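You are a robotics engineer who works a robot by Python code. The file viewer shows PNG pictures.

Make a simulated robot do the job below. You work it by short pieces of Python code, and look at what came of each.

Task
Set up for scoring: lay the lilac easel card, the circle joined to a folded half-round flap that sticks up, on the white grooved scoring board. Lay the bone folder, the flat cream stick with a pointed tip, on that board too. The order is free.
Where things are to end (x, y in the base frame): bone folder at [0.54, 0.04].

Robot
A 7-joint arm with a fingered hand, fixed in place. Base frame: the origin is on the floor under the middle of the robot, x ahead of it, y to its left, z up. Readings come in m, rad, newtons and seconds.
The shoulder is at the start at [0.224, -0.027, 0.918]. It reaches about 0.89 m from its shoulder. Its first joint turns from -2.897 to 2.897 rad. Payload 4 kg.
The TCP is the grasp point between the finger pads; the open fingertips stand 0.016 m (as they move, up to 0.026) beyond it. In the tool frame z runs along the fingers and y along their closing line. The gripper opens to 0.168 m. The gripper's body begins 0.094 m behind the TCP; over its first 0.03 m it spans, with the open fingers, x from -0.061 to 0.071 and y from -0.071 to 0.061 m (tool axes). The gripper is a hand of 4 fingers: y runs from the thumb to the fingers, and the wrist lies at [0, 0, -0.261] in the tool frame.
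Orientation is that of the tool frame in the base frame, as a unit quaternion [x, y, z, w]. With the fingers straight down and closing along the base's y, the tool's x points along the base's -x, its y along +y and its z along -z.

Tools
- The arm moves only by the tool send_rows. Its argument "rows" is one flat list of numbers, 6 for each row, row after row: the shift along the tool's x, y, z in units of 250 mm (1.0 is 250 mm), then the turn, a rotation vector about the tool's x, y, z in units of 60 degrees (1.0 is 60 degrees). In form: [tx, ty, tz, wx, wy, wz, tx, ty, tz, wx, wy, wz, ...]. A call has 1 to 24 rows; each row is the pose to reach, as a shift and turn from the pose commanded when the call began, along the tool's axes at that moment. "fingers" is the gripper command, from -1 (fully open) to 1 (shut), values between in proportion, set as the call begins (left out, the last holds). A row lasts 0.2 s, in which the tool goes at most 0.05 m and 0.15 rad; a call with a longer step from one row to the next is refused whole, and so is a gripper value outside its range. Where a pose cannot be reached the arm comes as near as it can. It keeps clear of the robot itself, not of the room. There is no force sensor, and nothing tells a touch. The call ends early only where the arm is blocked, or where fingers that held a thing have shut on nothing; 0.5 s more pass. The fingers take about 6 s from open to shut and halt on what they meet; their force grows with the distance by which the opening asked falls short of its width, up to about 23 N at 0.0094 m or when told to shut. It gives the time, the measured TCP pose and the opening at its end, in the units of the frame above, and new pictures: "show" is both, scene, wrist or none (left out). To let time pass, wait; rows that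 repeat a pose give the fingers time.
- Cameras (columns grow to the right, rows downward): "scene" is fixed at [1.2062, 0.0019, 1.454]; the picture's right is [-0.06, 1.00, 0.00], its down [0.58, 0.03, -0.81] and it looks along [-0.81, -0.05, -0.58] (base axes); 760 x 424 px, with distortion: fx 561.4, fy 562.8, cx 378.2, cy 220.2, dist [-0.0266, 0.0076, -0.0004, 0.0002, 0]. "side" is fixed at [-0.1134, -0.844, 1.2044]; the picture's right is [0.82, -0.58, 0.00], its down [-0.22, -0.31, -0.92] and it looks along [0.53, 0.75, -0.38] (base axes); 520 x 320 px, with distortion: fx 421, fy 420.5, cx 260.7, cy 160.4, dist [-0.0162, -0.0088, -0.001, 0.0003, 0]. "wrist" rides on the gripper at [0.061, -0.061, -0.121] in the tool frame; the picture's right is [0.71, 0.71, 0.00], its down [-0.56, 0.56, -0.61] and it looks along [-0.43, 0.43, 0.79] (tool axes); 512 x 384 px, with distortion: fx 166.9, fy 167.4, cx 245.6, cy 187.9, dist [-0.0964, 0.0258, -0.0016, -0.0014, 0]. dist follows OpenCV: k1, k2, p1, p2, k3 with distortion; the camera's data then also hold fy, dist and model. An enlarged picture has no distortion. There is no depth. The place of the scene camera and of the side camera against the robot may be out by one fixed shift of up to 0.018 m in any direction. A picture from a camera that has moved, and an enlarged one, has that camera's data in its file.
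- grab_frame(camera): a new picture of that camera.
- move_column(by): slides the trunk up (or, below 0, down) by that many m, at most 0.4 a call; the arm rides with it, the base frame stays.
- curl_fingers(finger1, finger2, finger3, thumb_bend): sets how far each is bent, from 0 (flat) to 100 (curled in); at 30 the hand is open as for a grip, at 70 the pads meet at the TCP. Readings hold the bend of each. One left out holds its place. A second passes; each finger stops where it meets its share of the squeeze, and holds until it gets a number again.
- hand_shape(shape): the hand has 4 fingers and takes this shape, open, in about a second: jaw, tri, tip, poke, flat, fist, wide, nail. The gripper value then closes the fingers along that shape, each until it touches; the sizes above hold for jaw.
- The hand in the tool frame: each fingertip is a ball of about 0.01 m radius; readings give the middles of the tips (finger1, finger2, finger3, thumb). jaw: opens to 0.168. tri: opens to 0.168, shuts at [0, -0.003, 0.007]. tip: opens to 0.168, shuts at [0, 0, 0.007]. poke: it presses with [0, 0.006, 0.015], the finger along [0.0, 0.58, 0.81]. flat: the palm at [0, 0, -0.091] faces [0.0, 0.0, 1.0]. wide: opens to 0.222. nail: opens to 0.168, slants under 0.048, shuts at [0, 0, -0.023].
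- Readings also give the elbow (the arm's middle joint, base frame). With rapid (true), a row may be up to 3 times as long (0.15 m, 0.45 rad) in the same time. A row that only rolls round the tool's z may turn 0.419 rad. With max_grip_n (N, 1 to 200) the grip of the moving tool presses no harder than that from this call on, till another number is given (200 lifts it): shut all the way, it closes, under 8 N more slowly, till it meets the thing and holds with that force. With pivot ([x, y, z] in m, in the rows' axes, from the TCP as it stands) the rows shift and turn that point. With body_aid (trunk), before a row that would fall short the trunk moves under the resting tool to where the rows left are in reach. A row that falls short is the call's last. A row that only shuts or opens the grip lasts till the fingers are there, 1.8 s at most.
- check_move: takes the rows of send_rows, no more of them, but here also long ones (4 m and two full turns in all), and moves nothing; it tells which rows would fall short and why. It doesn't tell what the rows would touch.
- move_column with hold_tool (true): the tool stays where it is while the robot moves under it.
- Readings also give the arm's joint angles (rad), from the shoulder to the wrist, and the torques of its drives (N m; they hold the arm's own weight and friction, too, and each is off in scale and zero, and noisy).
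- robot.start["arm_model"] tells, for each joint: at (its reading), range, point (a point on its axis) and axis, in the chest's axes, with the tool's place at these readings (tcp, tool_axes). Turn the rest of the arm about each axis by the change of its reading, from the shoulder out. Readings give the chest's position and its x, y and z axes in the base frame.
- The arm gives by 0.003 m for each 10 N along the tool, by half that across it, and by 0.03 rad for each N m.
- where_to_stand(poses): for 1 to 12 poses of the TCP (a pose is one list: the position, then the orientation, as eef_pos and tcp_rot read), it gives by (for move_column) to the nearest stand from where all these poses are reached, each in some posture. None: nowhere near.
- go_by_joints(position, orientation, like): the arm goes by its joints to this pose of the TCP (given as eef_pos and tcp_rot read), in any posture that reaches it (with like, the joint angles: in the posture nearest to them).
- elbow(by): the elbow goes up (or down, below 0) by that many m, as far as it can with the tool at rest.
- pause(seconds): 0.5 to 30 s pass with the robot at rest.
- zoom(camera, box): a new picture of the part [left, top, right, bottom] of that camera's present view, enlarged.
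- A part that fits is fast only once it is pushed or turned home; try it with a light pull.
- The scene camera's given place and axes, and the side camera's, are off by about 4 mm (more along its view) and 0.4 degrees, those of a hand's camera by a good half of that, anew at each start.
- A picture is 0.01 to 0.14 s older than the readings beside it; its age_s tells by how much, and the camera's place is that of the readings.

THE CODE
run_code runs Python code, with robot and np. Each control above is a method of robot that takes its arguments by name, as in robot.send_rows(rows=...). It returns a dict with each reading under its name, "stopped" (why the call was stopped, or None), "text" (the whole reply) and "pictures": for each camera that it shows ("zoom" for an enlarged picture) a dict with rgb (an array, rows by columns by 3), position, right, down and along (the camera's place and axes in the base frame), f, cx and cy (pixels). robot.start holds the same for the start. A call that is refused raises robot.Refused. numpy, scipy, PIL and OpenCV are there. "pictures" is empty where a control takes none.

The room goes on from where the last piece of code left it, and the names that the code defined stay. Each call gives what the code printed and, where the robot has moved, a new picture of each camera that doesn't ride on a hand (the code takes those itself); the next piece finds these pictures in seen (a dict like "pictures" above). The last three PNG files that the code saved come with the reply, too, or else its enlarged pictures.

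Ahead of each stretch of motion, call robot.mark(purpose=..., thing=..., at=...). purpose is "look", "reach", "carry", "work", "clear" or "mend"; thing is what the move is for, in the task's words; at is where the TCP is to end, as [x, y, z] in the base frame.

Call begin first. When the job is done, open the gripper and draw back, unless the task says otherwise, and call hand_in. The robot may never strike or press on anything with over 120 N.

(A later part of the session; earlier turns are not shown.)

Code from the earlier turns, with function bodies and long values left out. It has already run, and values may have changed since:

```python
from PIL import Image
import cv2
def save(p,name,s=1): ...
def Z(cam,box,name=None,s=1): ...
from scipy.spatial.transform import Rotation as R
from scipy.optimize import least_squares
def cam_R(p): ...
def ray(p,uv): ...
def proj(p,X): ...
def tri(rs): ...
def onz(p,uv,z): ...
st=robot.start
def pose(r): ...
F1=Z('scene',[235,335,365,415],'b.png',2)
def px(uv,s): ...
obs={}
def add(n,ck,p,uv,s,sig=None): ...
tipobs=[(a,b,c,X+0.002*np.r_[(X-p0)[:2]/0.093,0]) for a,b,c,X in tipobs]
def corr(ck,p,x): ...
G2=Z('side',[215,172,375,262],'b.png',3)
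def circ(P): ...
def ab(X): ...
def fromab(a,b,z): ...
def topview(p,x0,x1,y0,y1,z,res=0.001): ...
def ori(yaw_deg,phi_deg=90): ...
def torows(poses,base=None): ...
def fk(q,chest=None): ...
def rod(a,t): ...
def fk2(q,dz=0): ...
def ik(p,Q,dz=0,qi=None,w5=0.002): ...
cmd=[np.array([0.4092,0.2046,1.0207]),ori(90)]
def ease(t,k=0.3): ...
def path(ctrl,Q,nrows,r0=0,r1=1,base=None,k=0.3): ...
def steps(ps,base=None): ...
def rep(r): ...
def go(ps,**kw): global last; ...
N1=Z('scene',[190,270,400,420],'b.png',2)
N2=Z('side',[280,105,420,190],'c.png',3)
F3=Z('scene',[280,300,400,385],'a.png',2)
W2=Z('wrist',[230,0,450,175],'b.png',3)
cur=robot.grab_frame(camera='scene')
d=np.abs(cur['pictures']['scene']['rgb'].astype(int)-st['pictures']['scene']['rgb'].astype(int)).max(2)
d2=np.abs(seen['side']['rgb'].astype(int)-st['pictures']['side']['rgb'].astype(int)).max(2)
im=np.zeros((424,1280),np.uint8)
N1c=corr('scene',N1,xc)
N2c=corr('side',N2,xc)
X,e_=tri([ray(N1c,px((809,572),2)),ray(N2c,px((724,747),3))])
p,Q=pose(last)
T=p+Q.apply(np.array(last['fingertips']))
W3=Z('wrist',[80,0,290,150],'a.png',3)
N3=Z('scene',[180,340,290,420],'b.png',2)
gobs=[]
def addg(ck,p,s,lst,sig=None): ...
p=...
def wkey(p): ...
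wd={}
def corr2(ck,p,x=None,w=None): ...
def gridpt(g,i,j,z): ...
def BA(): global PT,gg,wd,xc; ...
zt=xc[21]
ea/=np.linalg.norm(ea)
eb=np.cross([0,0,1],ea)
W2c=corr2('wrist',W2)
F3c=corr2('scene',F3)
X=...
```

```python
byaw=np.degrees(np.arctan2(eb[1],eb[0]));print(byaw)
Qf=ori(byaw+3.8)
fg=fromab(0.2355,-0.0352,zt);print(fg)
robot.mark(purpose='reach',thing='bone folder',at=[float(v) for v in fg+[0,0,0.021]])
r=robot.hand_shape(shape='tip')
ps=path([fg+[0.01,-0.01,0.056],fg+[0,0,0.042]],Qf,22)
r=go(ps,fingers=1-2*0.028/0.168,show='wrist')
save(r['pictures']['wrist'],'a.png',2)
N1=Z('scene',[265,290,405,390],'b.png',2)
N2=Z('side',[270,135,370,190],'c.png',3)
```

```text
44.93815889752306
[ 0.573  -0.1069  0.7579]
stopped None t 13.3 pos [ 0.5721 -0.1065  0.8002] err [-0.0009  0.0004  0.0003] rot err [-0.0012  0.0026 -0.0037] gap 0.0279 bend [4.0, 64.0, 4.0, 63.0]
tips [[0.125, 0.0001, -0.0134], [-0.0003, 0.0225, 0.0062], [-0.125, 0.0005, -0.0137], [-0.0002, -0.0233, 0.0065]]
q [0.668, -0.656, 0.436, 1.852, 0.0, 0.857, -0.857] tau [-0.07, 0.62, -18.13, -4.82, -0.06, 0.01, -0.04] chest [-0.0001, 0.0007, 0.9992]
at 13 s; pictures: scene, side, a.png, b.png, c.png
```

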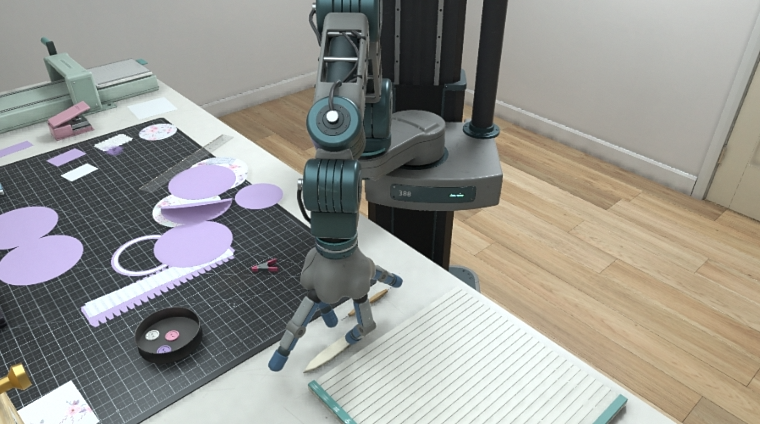

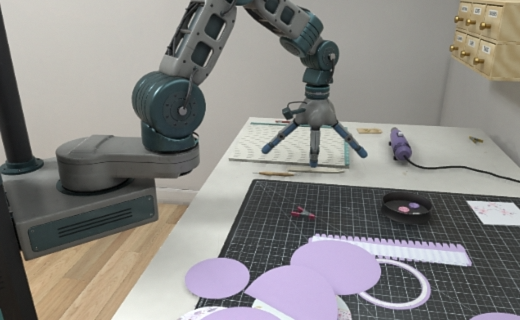

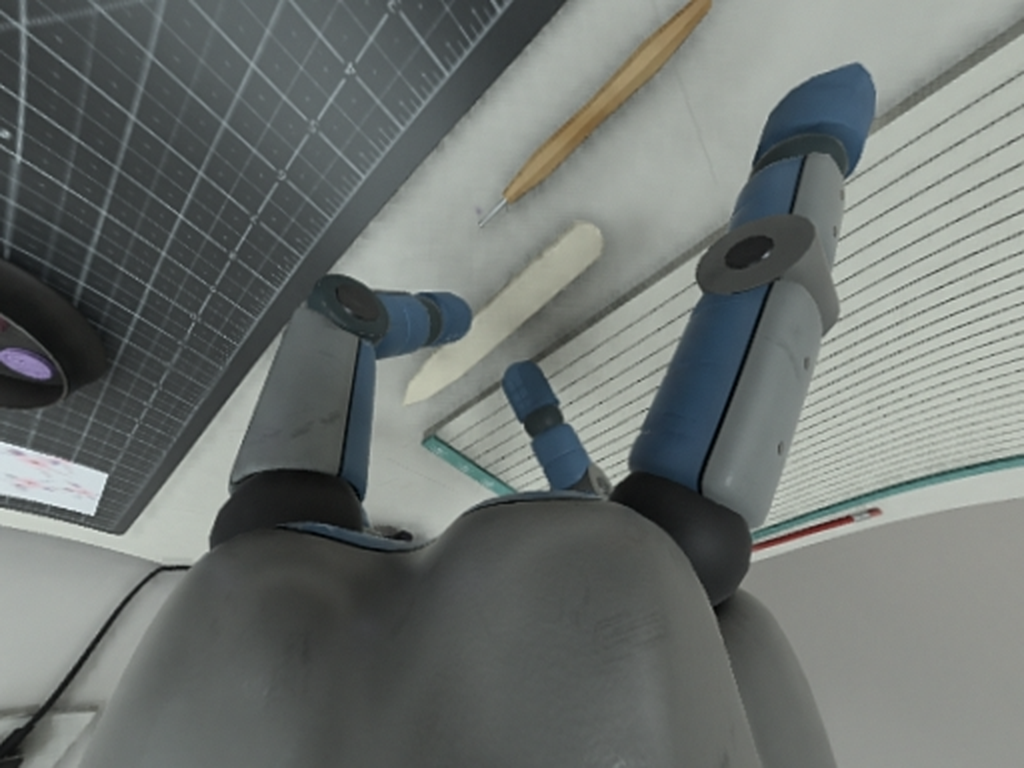

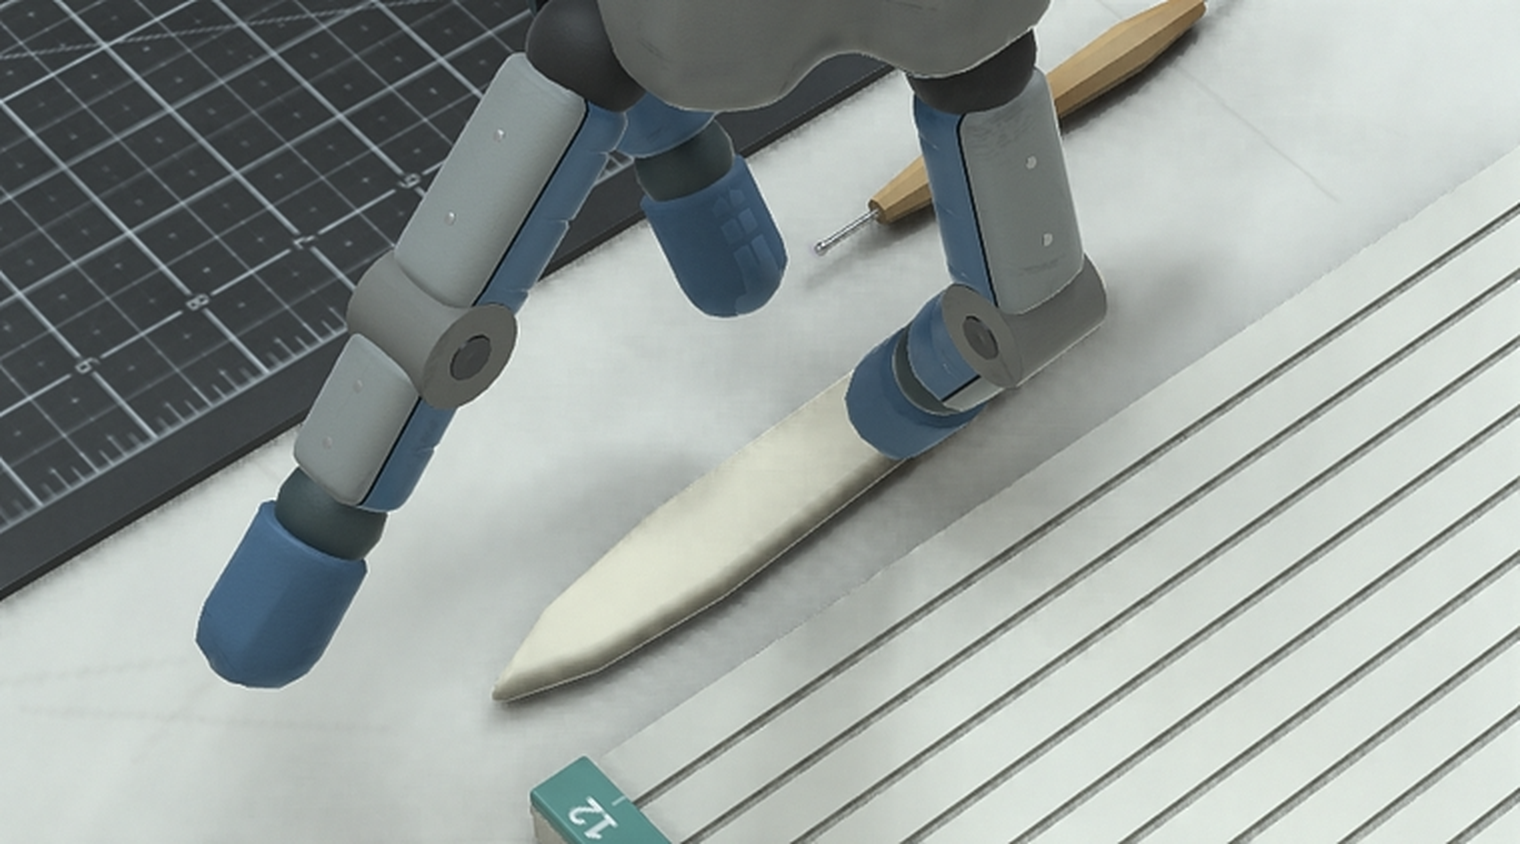

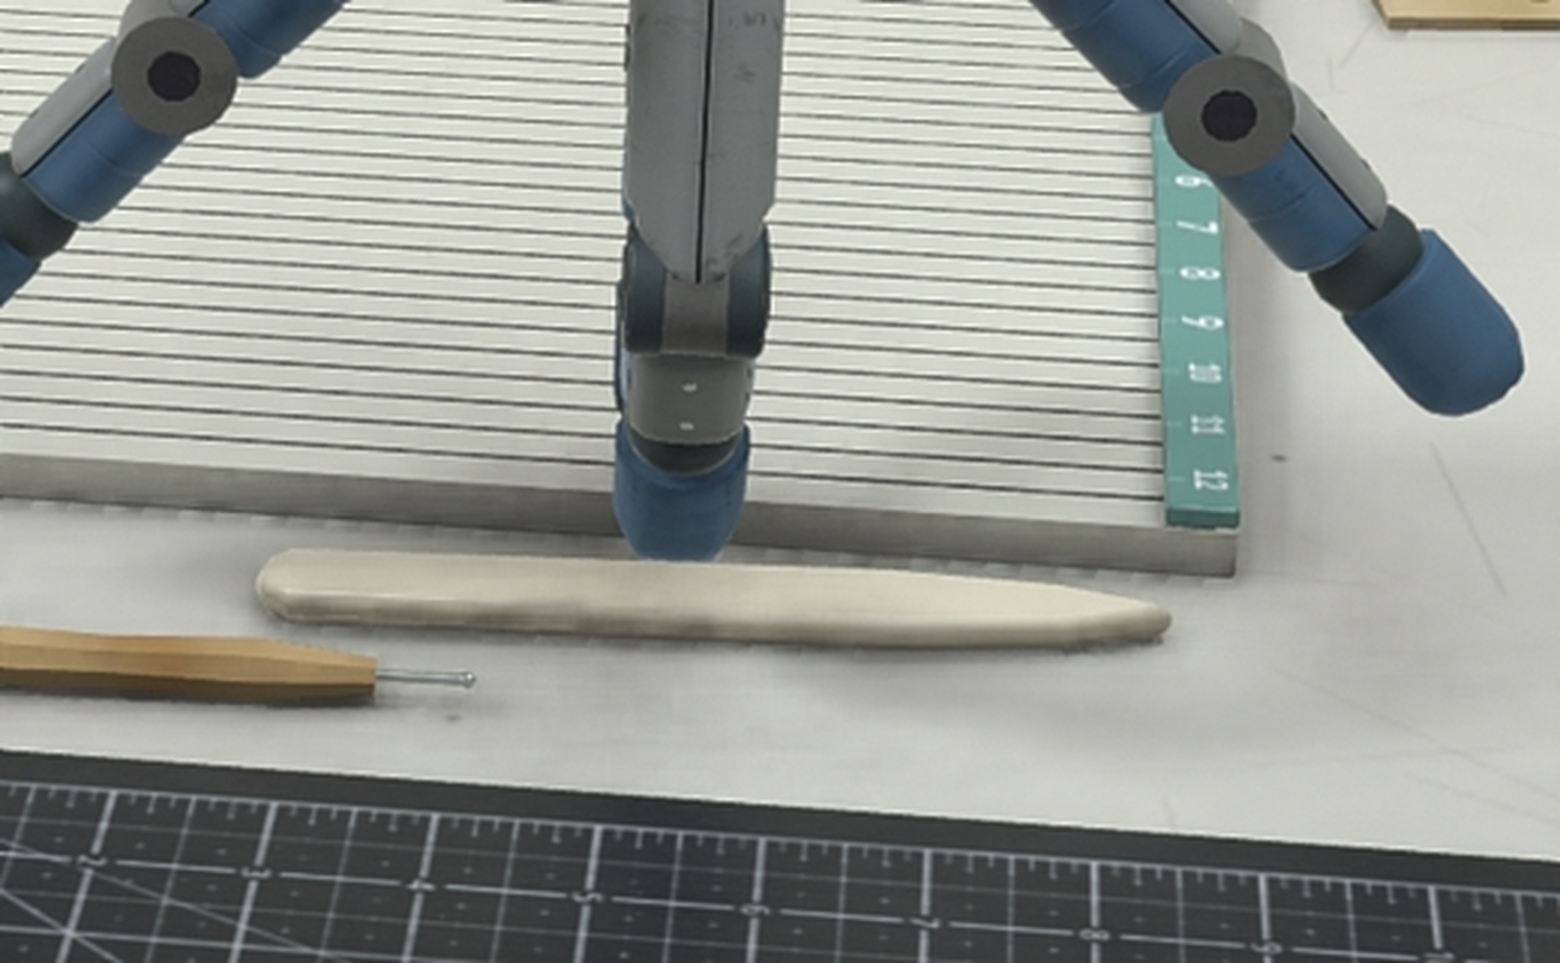

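```python
N1c=corr2('scene',N1);N2c=corr2('side',N2)
X,e_=tri([ray(N1c,px((493,694),2)),ray(N2c,px((1170,620),3))]);print('folder tip',X,PT['ftip2'])
assert np.linalg.norm(X-PT['ftip2'])<0.002
tgt=np.r_[fg[:2],0.7738]
robot.mark(purpose='reach',thing='bone folder',at=[float(v) for v in tgt])
r=go(path([tgt],Qf,6))
W4=Z('wrist',[185,120,315,220],'a.png',3)
N1=Z('scene',[295,310,385,380],'b.png',2)
N2=Z('side',[280,145,355,185],'c.png',3)
p,Q=pose(last);T=p+Q.apply(np.array(last['fingertips']));print([ab(t) for t in T])
```

```text
folder tip [ 0.6368 -0.1607  0.7612] [ 0.6369 -0.1604  0.7613]
stopped None t 14.9 pos [ 0.5714 -0.1077  0.7754] err [-0.0016 -0.0008  0.0016] rot err [ 0.0007  0.0019 -0.0082] gap 0.0286 bend [4.0, 64.0, 4.0, 63.0]
tips [[0.125, 0.0001, -0.0134], [-0.0003, 0.0225, 0.0062], [-0.125, 0.0005, -0.0137], [-0.0004, -0.0227, 0.0059]]
q [0.667, -0.654, 0.487, 1.869, 0.002, 0.789, -0.857] tau [-0.41, 0.49, -15.18, -3.48, 0.05, -0.14, -0.05] chest [-0.0006, 0.0008, 0.9993]
[array([ 0.1102, -0.044 ,  0.789 ]), array([ 0.2339, -0.0144,  0.7692]), array([ 0.3597, -0.0291,  0.7889]), array([ 0.2366, -0.0595,  0.7695])]
at 15 s; pictures: scene, side, a.png, b.png, c.png
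```

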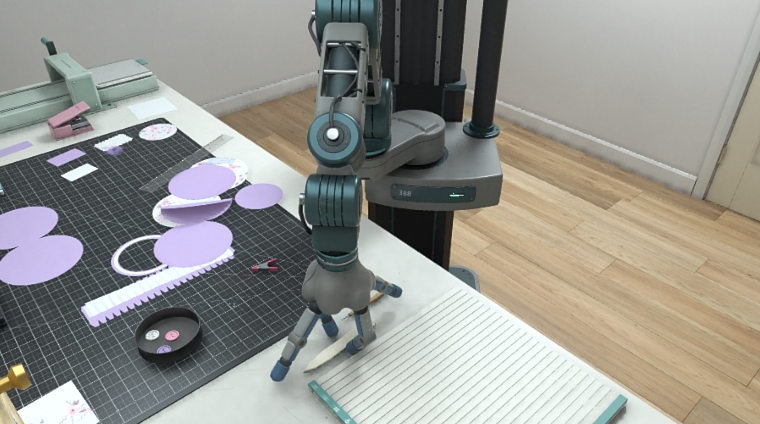

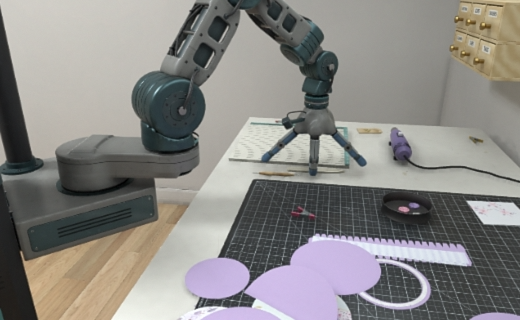

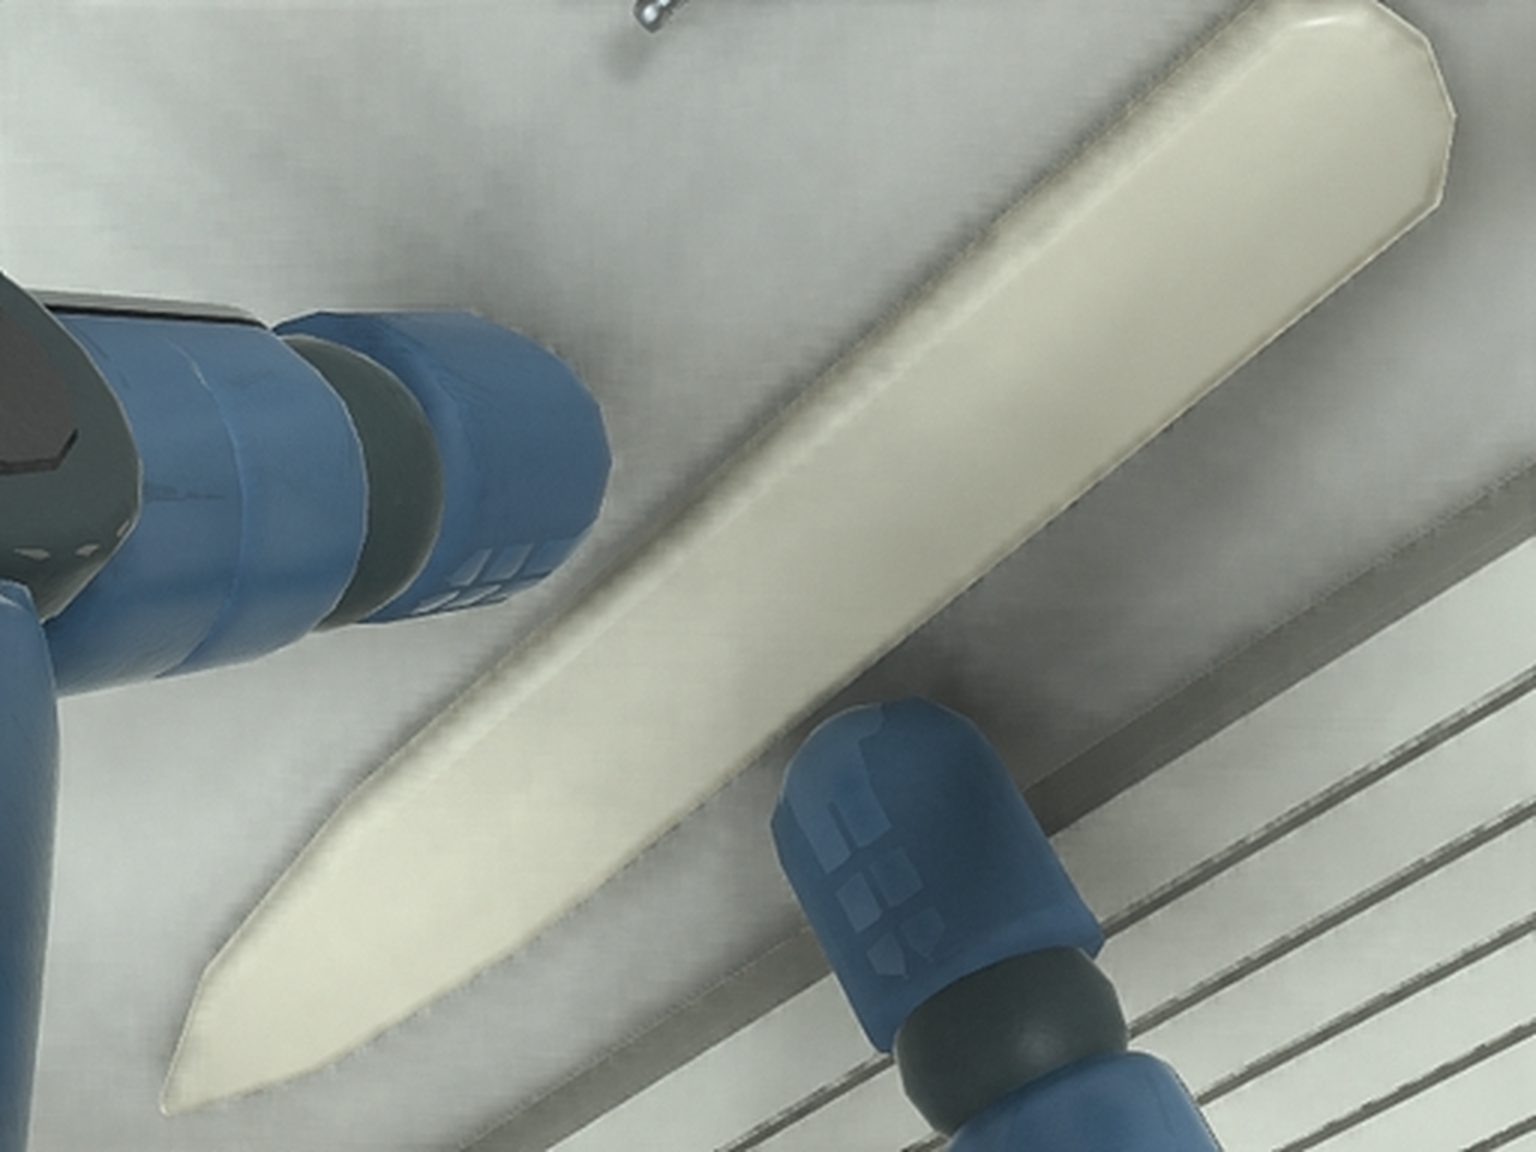

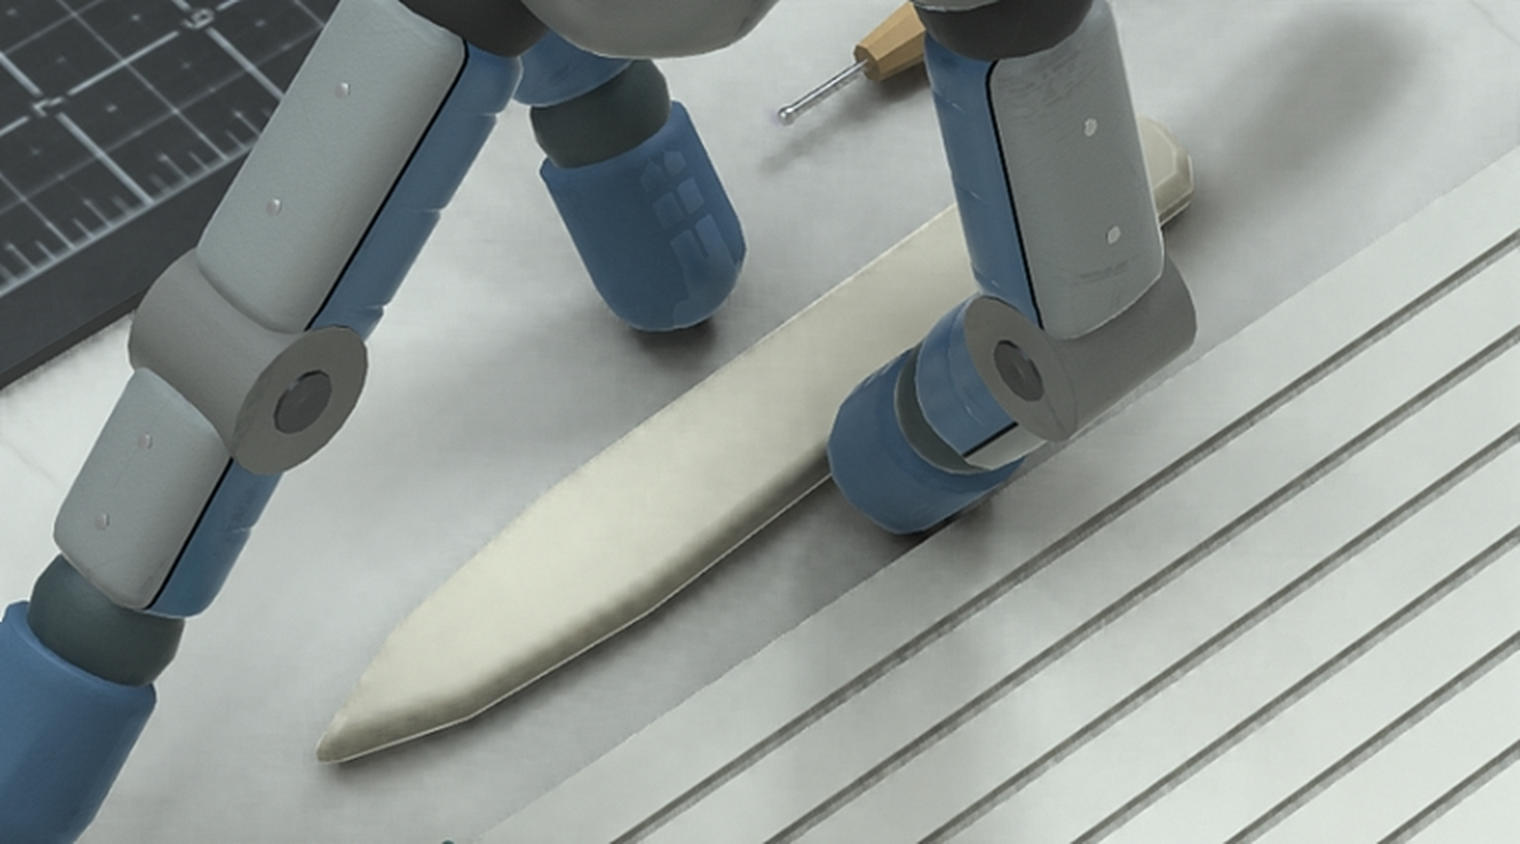

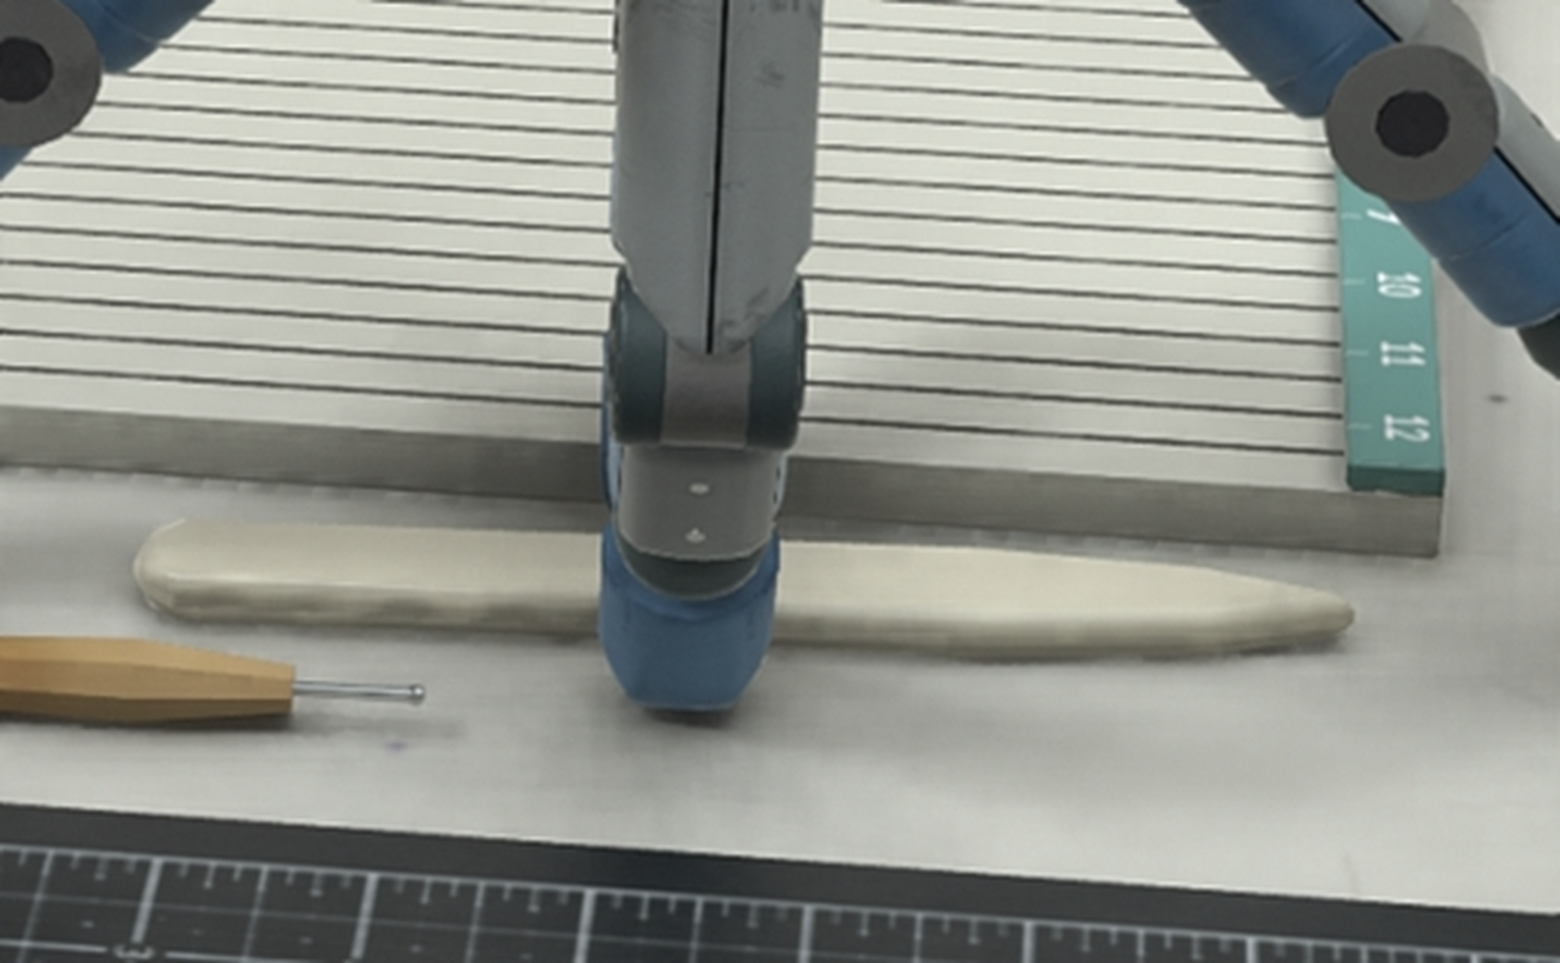

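```python
r=go([(cmd[0].copy(),cmd[1])],fingers=1,max_grip_n=7)
W4=Z('wrist',[185,120,315,220],'a.png',2)
N1=Z('scene',[295,310,385,380],'b.png',2)
print(r['text'])
```

```text
stopped None t 16.2 pos [ 0.5717 -0.1077  0.7748] err [-0.0013 -0.0008  0.001 ] rot err [-0.0019  0.0007 -0.0082] gap 0.0211 bend [11.0, 66.0, 11.0, 65.0]
tips [[0.1176, -0.0005, -0.007], [-0.0009, 0.0179, 0.0057], [-0.1173, 0.0, -0.0078], [-0.0003, -0.0169, 0.0064]]
q [0.667, -0.654, 0.489, 1.869, 0.0, 0.785, -0.857] tau [0.14, 0.21, -15.81, -3.31, -0.17, -0.1, -0.07] chest [-0.0004, 0.0007, 0.9992]
time: 16.2
eef_pos: [0.5717, -0.1077, 0.7748]
tcp_rot: [0.356, 0.934, -0.001, 0.0]
finger_gap: 0.0211
shape: tip
bend: [11.0, 66.0, 11.0, 65.0]
fingertips: [[0.1176, -0.0005, -0.007], [-0.0009, 0.0179, 0.0057], [-0.1173, 0.0, -0.0078], [-0.0003, -0.0169, 0.0064]]
joint angles: [0.667, -0.654, 0.489, 1.869, 0.0, 0.785, -0.857]
joint torques: [0.14, 0.21, -15.81, -3.31, -0.17, -0.1, -0.07]
elbow: [0.3423, -0.1043, 1.2127]
joints allow a turn about the tool's z of: [4.189, -2.094]
trunk travel left (down, up): [-0.482, 0.108]
chest position: [-0.0004, 0.0007, 0.9992]
chest axes: [[1.0, 0.0, 0.0004], [0.0, 1.0, 0.0], [-0.0004, 0.0, 1.0]]
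at 16 s; pictures: scene, side, a.png, b.png
```

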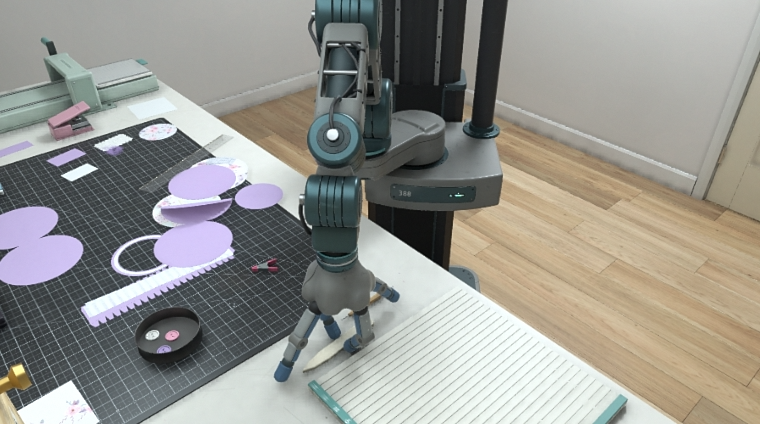

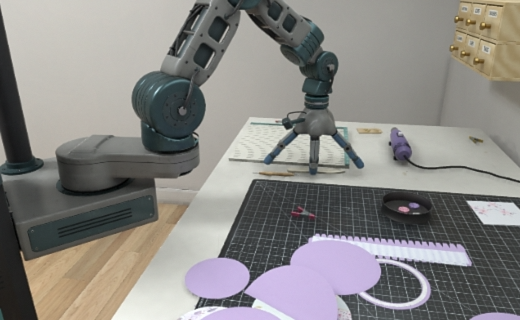

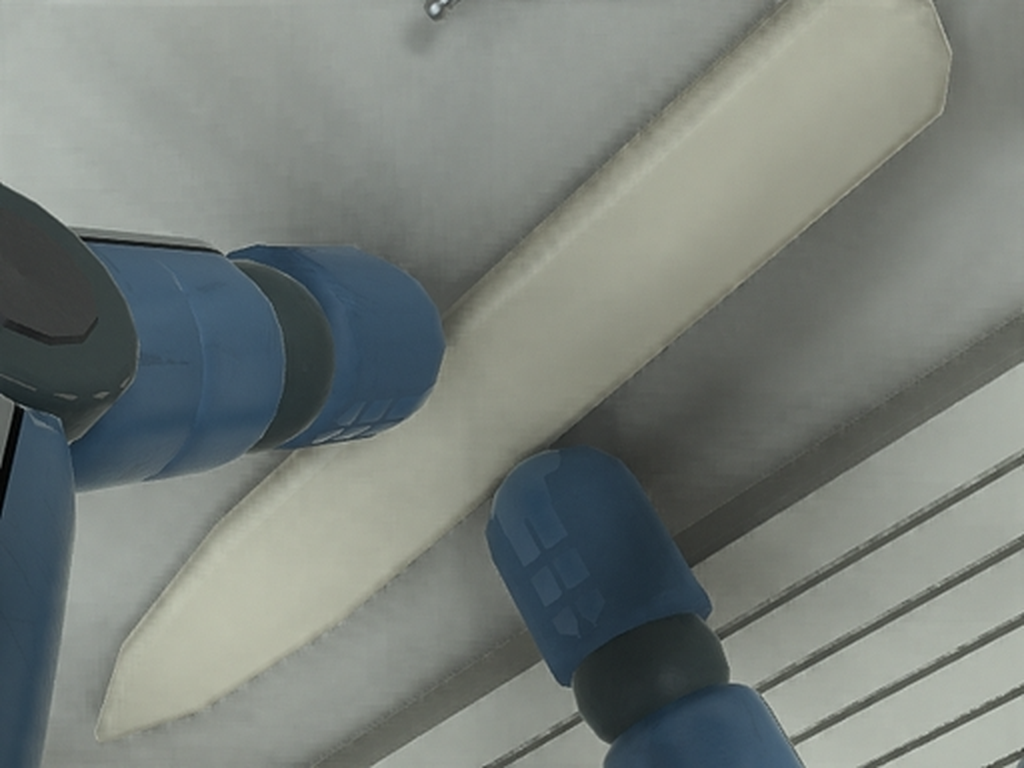

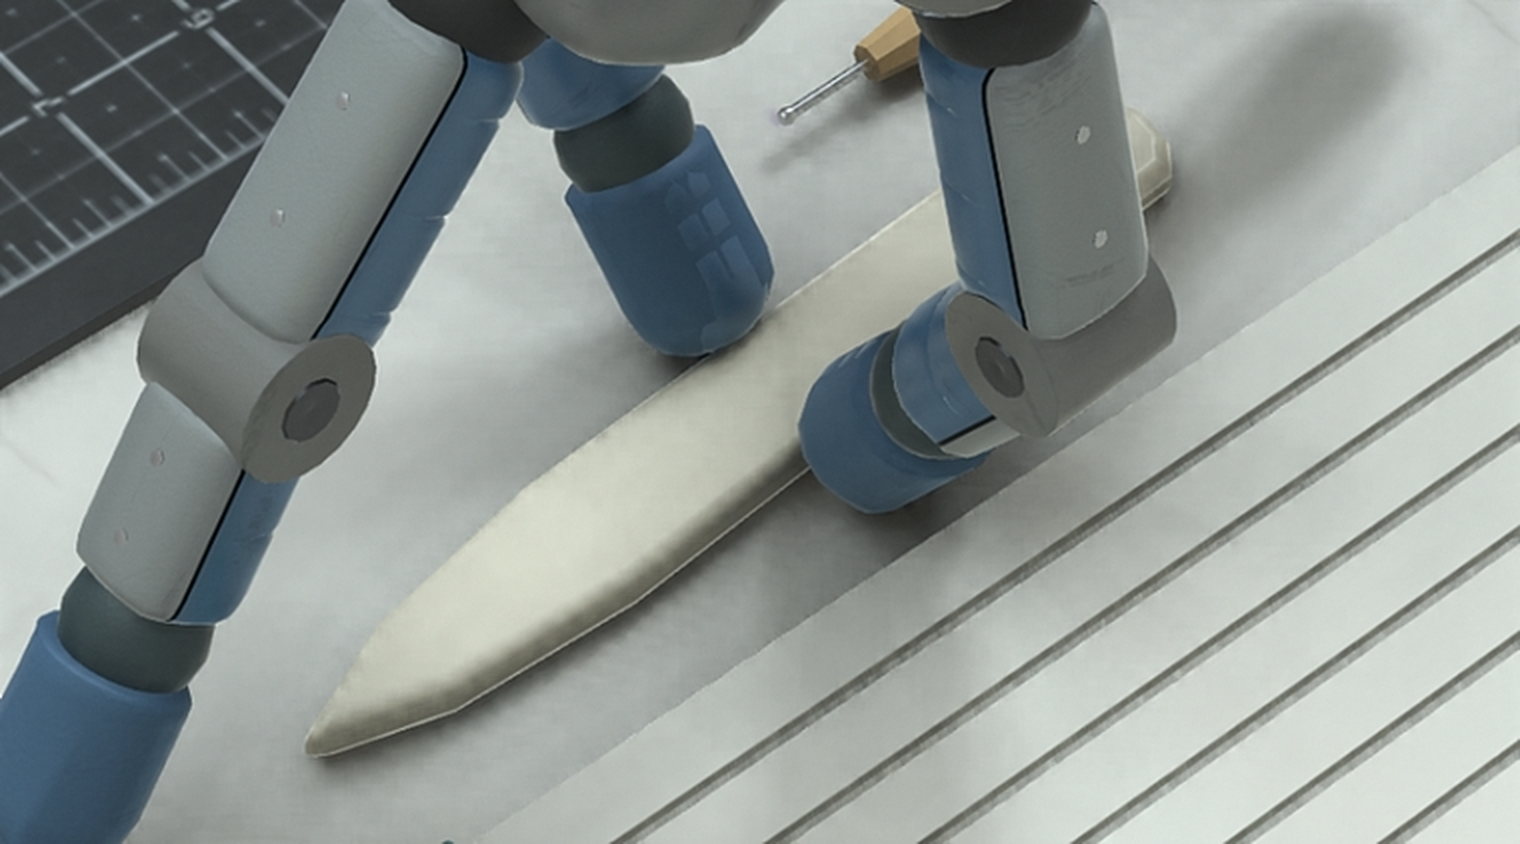

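```python
zb=PT['bc1'][2]
fp=np.array([0.54,0.04,0])-0.003*ea; fp[2]=0.7752+(zb-zt)
robot.mark(purpose='carry',thing='bone folder',at=[float(v) for v in fp])
r=go(path([cmd[0]+[0,0,0.034]],Qf,6))
W4=Z('wrist',[185,120,315,220],'a.png',2)
N1=Z('scene',[285,295,395,380],'b.png',2)
N2=Z('side',[275,135,360,185],'c.png',3)
```

```text
stopped stopped in row 6: the held thing left the tool; the commanded pose is now the measured one t 17.5 pos [ 0.571  -0.1071  0.8039] err [-0.002  -0.0002 -0.0039] rot err [ 0.     -0.      0.0007] gap 0.005 bend [6.0, 68.0, 6.0, 69.0]
tips [[0.1232, 0.0006, -0.012], [0.0001, 0.0126, 0.0075], [-0.1223, 0.0005, -0.0117], [-0.0002, -0.0122, 0.007]]
q [0.663, -0.651, 0.419, 1.855, 0.002, 0.867, -0.864] tau [-0.38, 1.1, -18.26, -5.24, -0.01, 0.06, -0.08] chest [-0.0002, 0.0007, 0.9992]
time: 17.5
eef_pos: [0.571, -0.1071, 0.8039]
tcp_rot: [0.352, 0.936, 0.0, 0.0]
finger_gap: 0.005
shape: tip
bend: [6.0, 68.0, 6.0, 69.0]
fingertips: [[0.1232, 0.0006, -0.012], [0.0001, 0.0126, 0.0075], [-0.1223, 0.0005, -0.0117], [-0.0002, -0.0122, 0.007]]
joint angles: [0.663, -0.651, 0.419, 1.855, 0.002, 0.867, -0.864]
joint torques: [-0.38, 1.1, -18.26, -5.24, -0.01, 0.06, -0.08]
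elbow: [0.327, -0.1041, 1.227]
joints allow a turn about the tool's z of: [4.189, -2.094]
trunk travel left (down, up): [-0.483, 0.107]
chest position: [-0.0002, 0.0007, 0.9992]
chest axes: [[1.0, 0.0, 0.0001], [0.0, 1.0, 0.0], [-0.0001, 0.0, 1.0]]
stopped in row 6: the held thing left the tool; the commanded pose is now the measured one
at 18 s; pictures: scene, side, a.png, b.png, c.png
```

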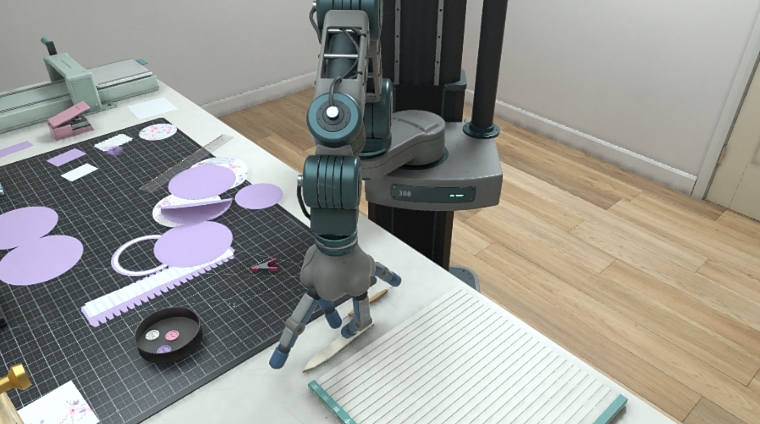

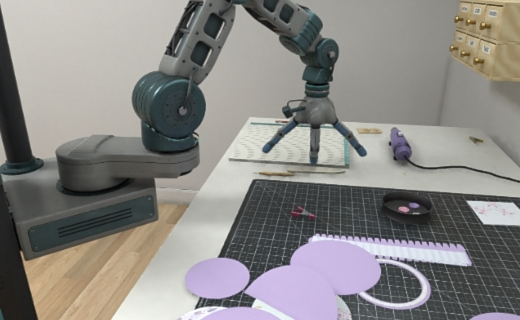

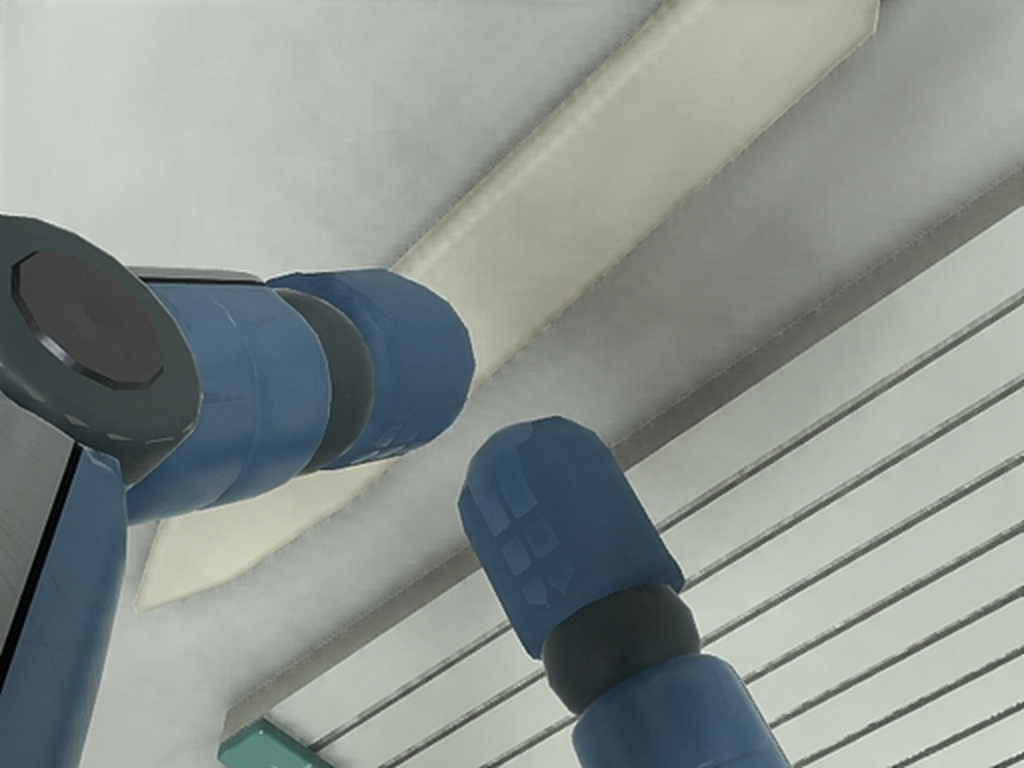

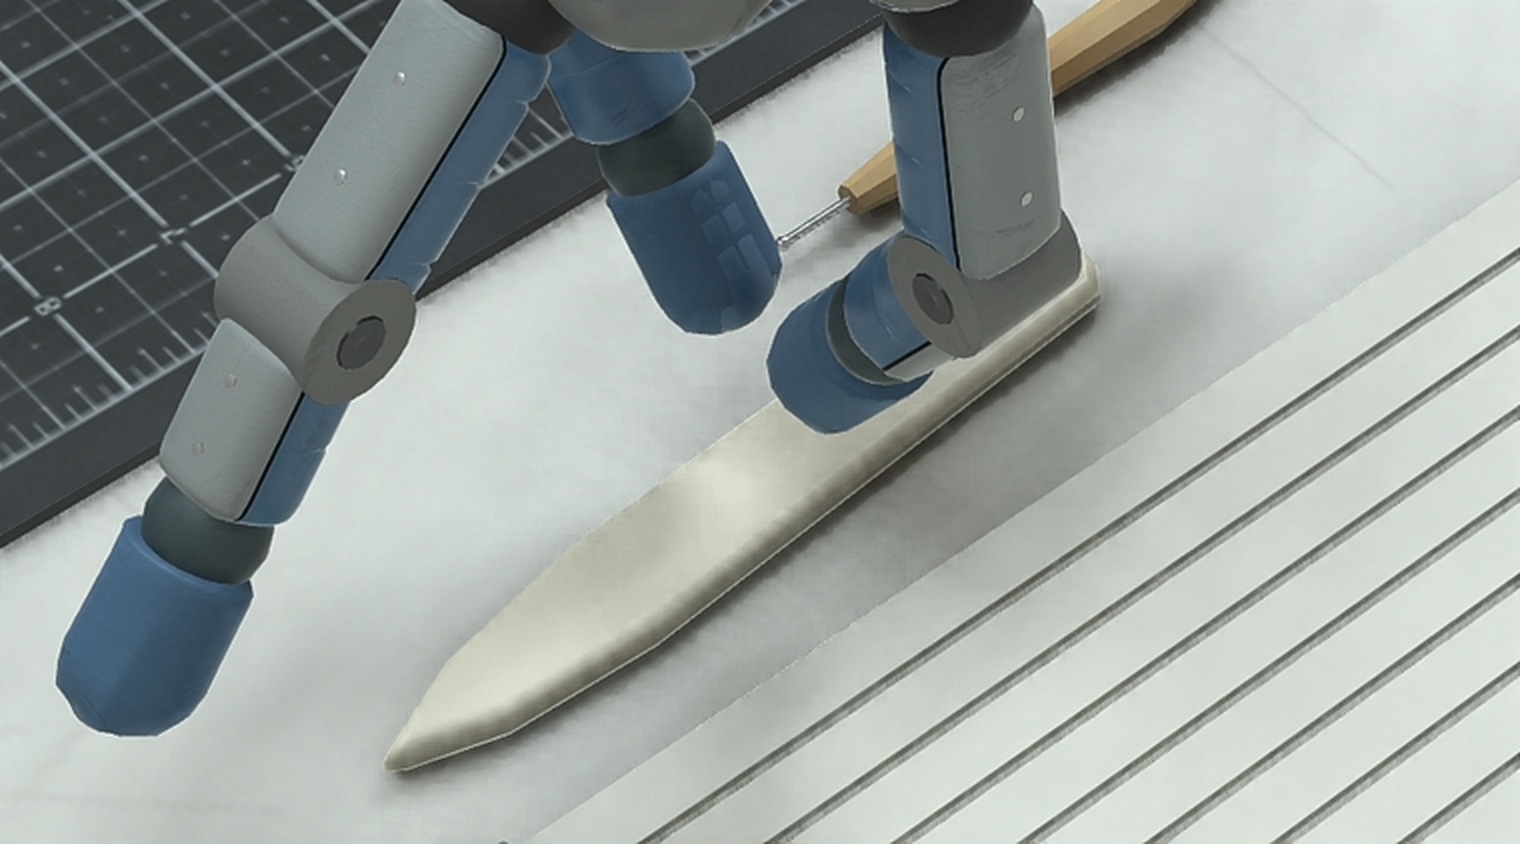

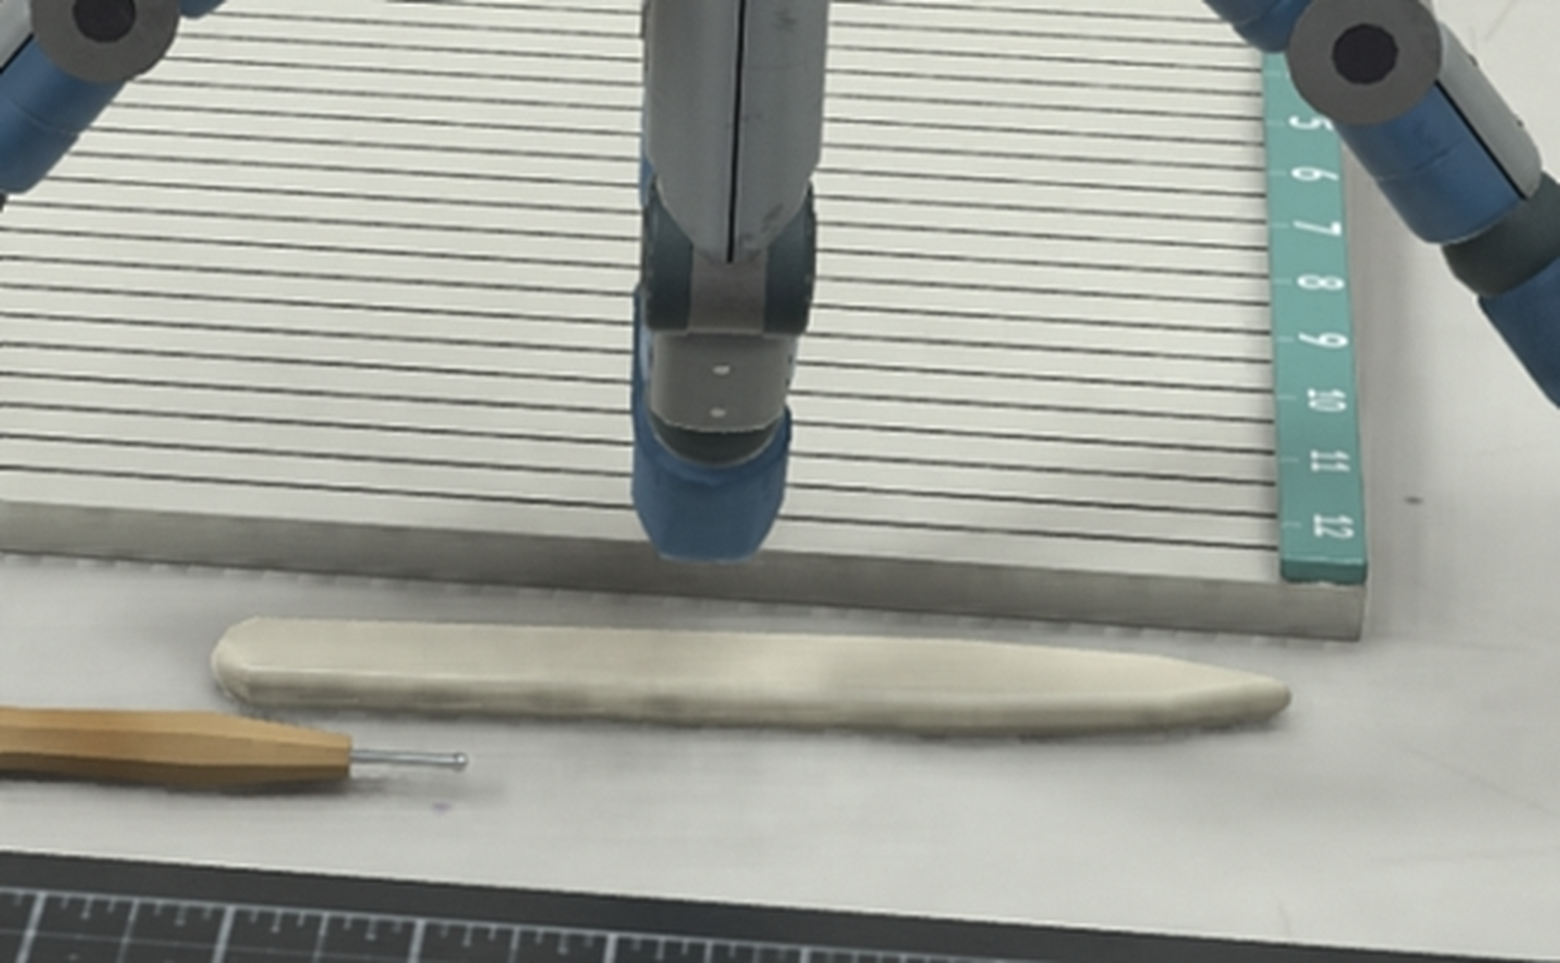

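```python
cmd[0],cmd[1]=pose(last)
p,Q=pose(last);T=p+Q.apply(np.array(last['fingertips']))
def draw(pic,ck,pts,name,s,rad=0.0093):
    pc=corr2(ck,pic);im=cv2.resize(pic['rgb'],None,fx=s,fy=s,interpolation=cv2.INTER_CUBIC).copy()
    for X in pts:
        uv=(proj(pc,X)[0]+.5)*s-.5
        v=X-pc['position'];v/=np.linalg.norm(v);u1=np.cross(v,[0.1,0.2,1]);u1/=np.linalg.norm(u1);u2=np.cross(v,u1)
        c=(proj(pc,[X+rad*(np.cos(t)*u1+np.sin(t)*u2) for t in np.linspace(0,6.283,40)])+.5)*s-.5
        if np.abs(c).max()<1e4:
            cv2.polylines(im,[np.round(c).astype(np.int32)],True,(255,0,0),1);cv2.circle(im,tuple(int(round(v)) for v in uv),2,(255,0,0),-1)
    Image.fromarray(im).save(name)
P1=Z('side',[335,125,385,165]);draw(P1,'side',T,'a.png',3)
P2=Z('side',[250,120,300,160]);draw(P2,'side',T,'b.png',3)
P3=Z('wrist',[220,145,280,200]);draw(P3,'wrist',T,'c.png',2)
```

```text
at 18 s; pictures: a.png, b.png, c.png
```

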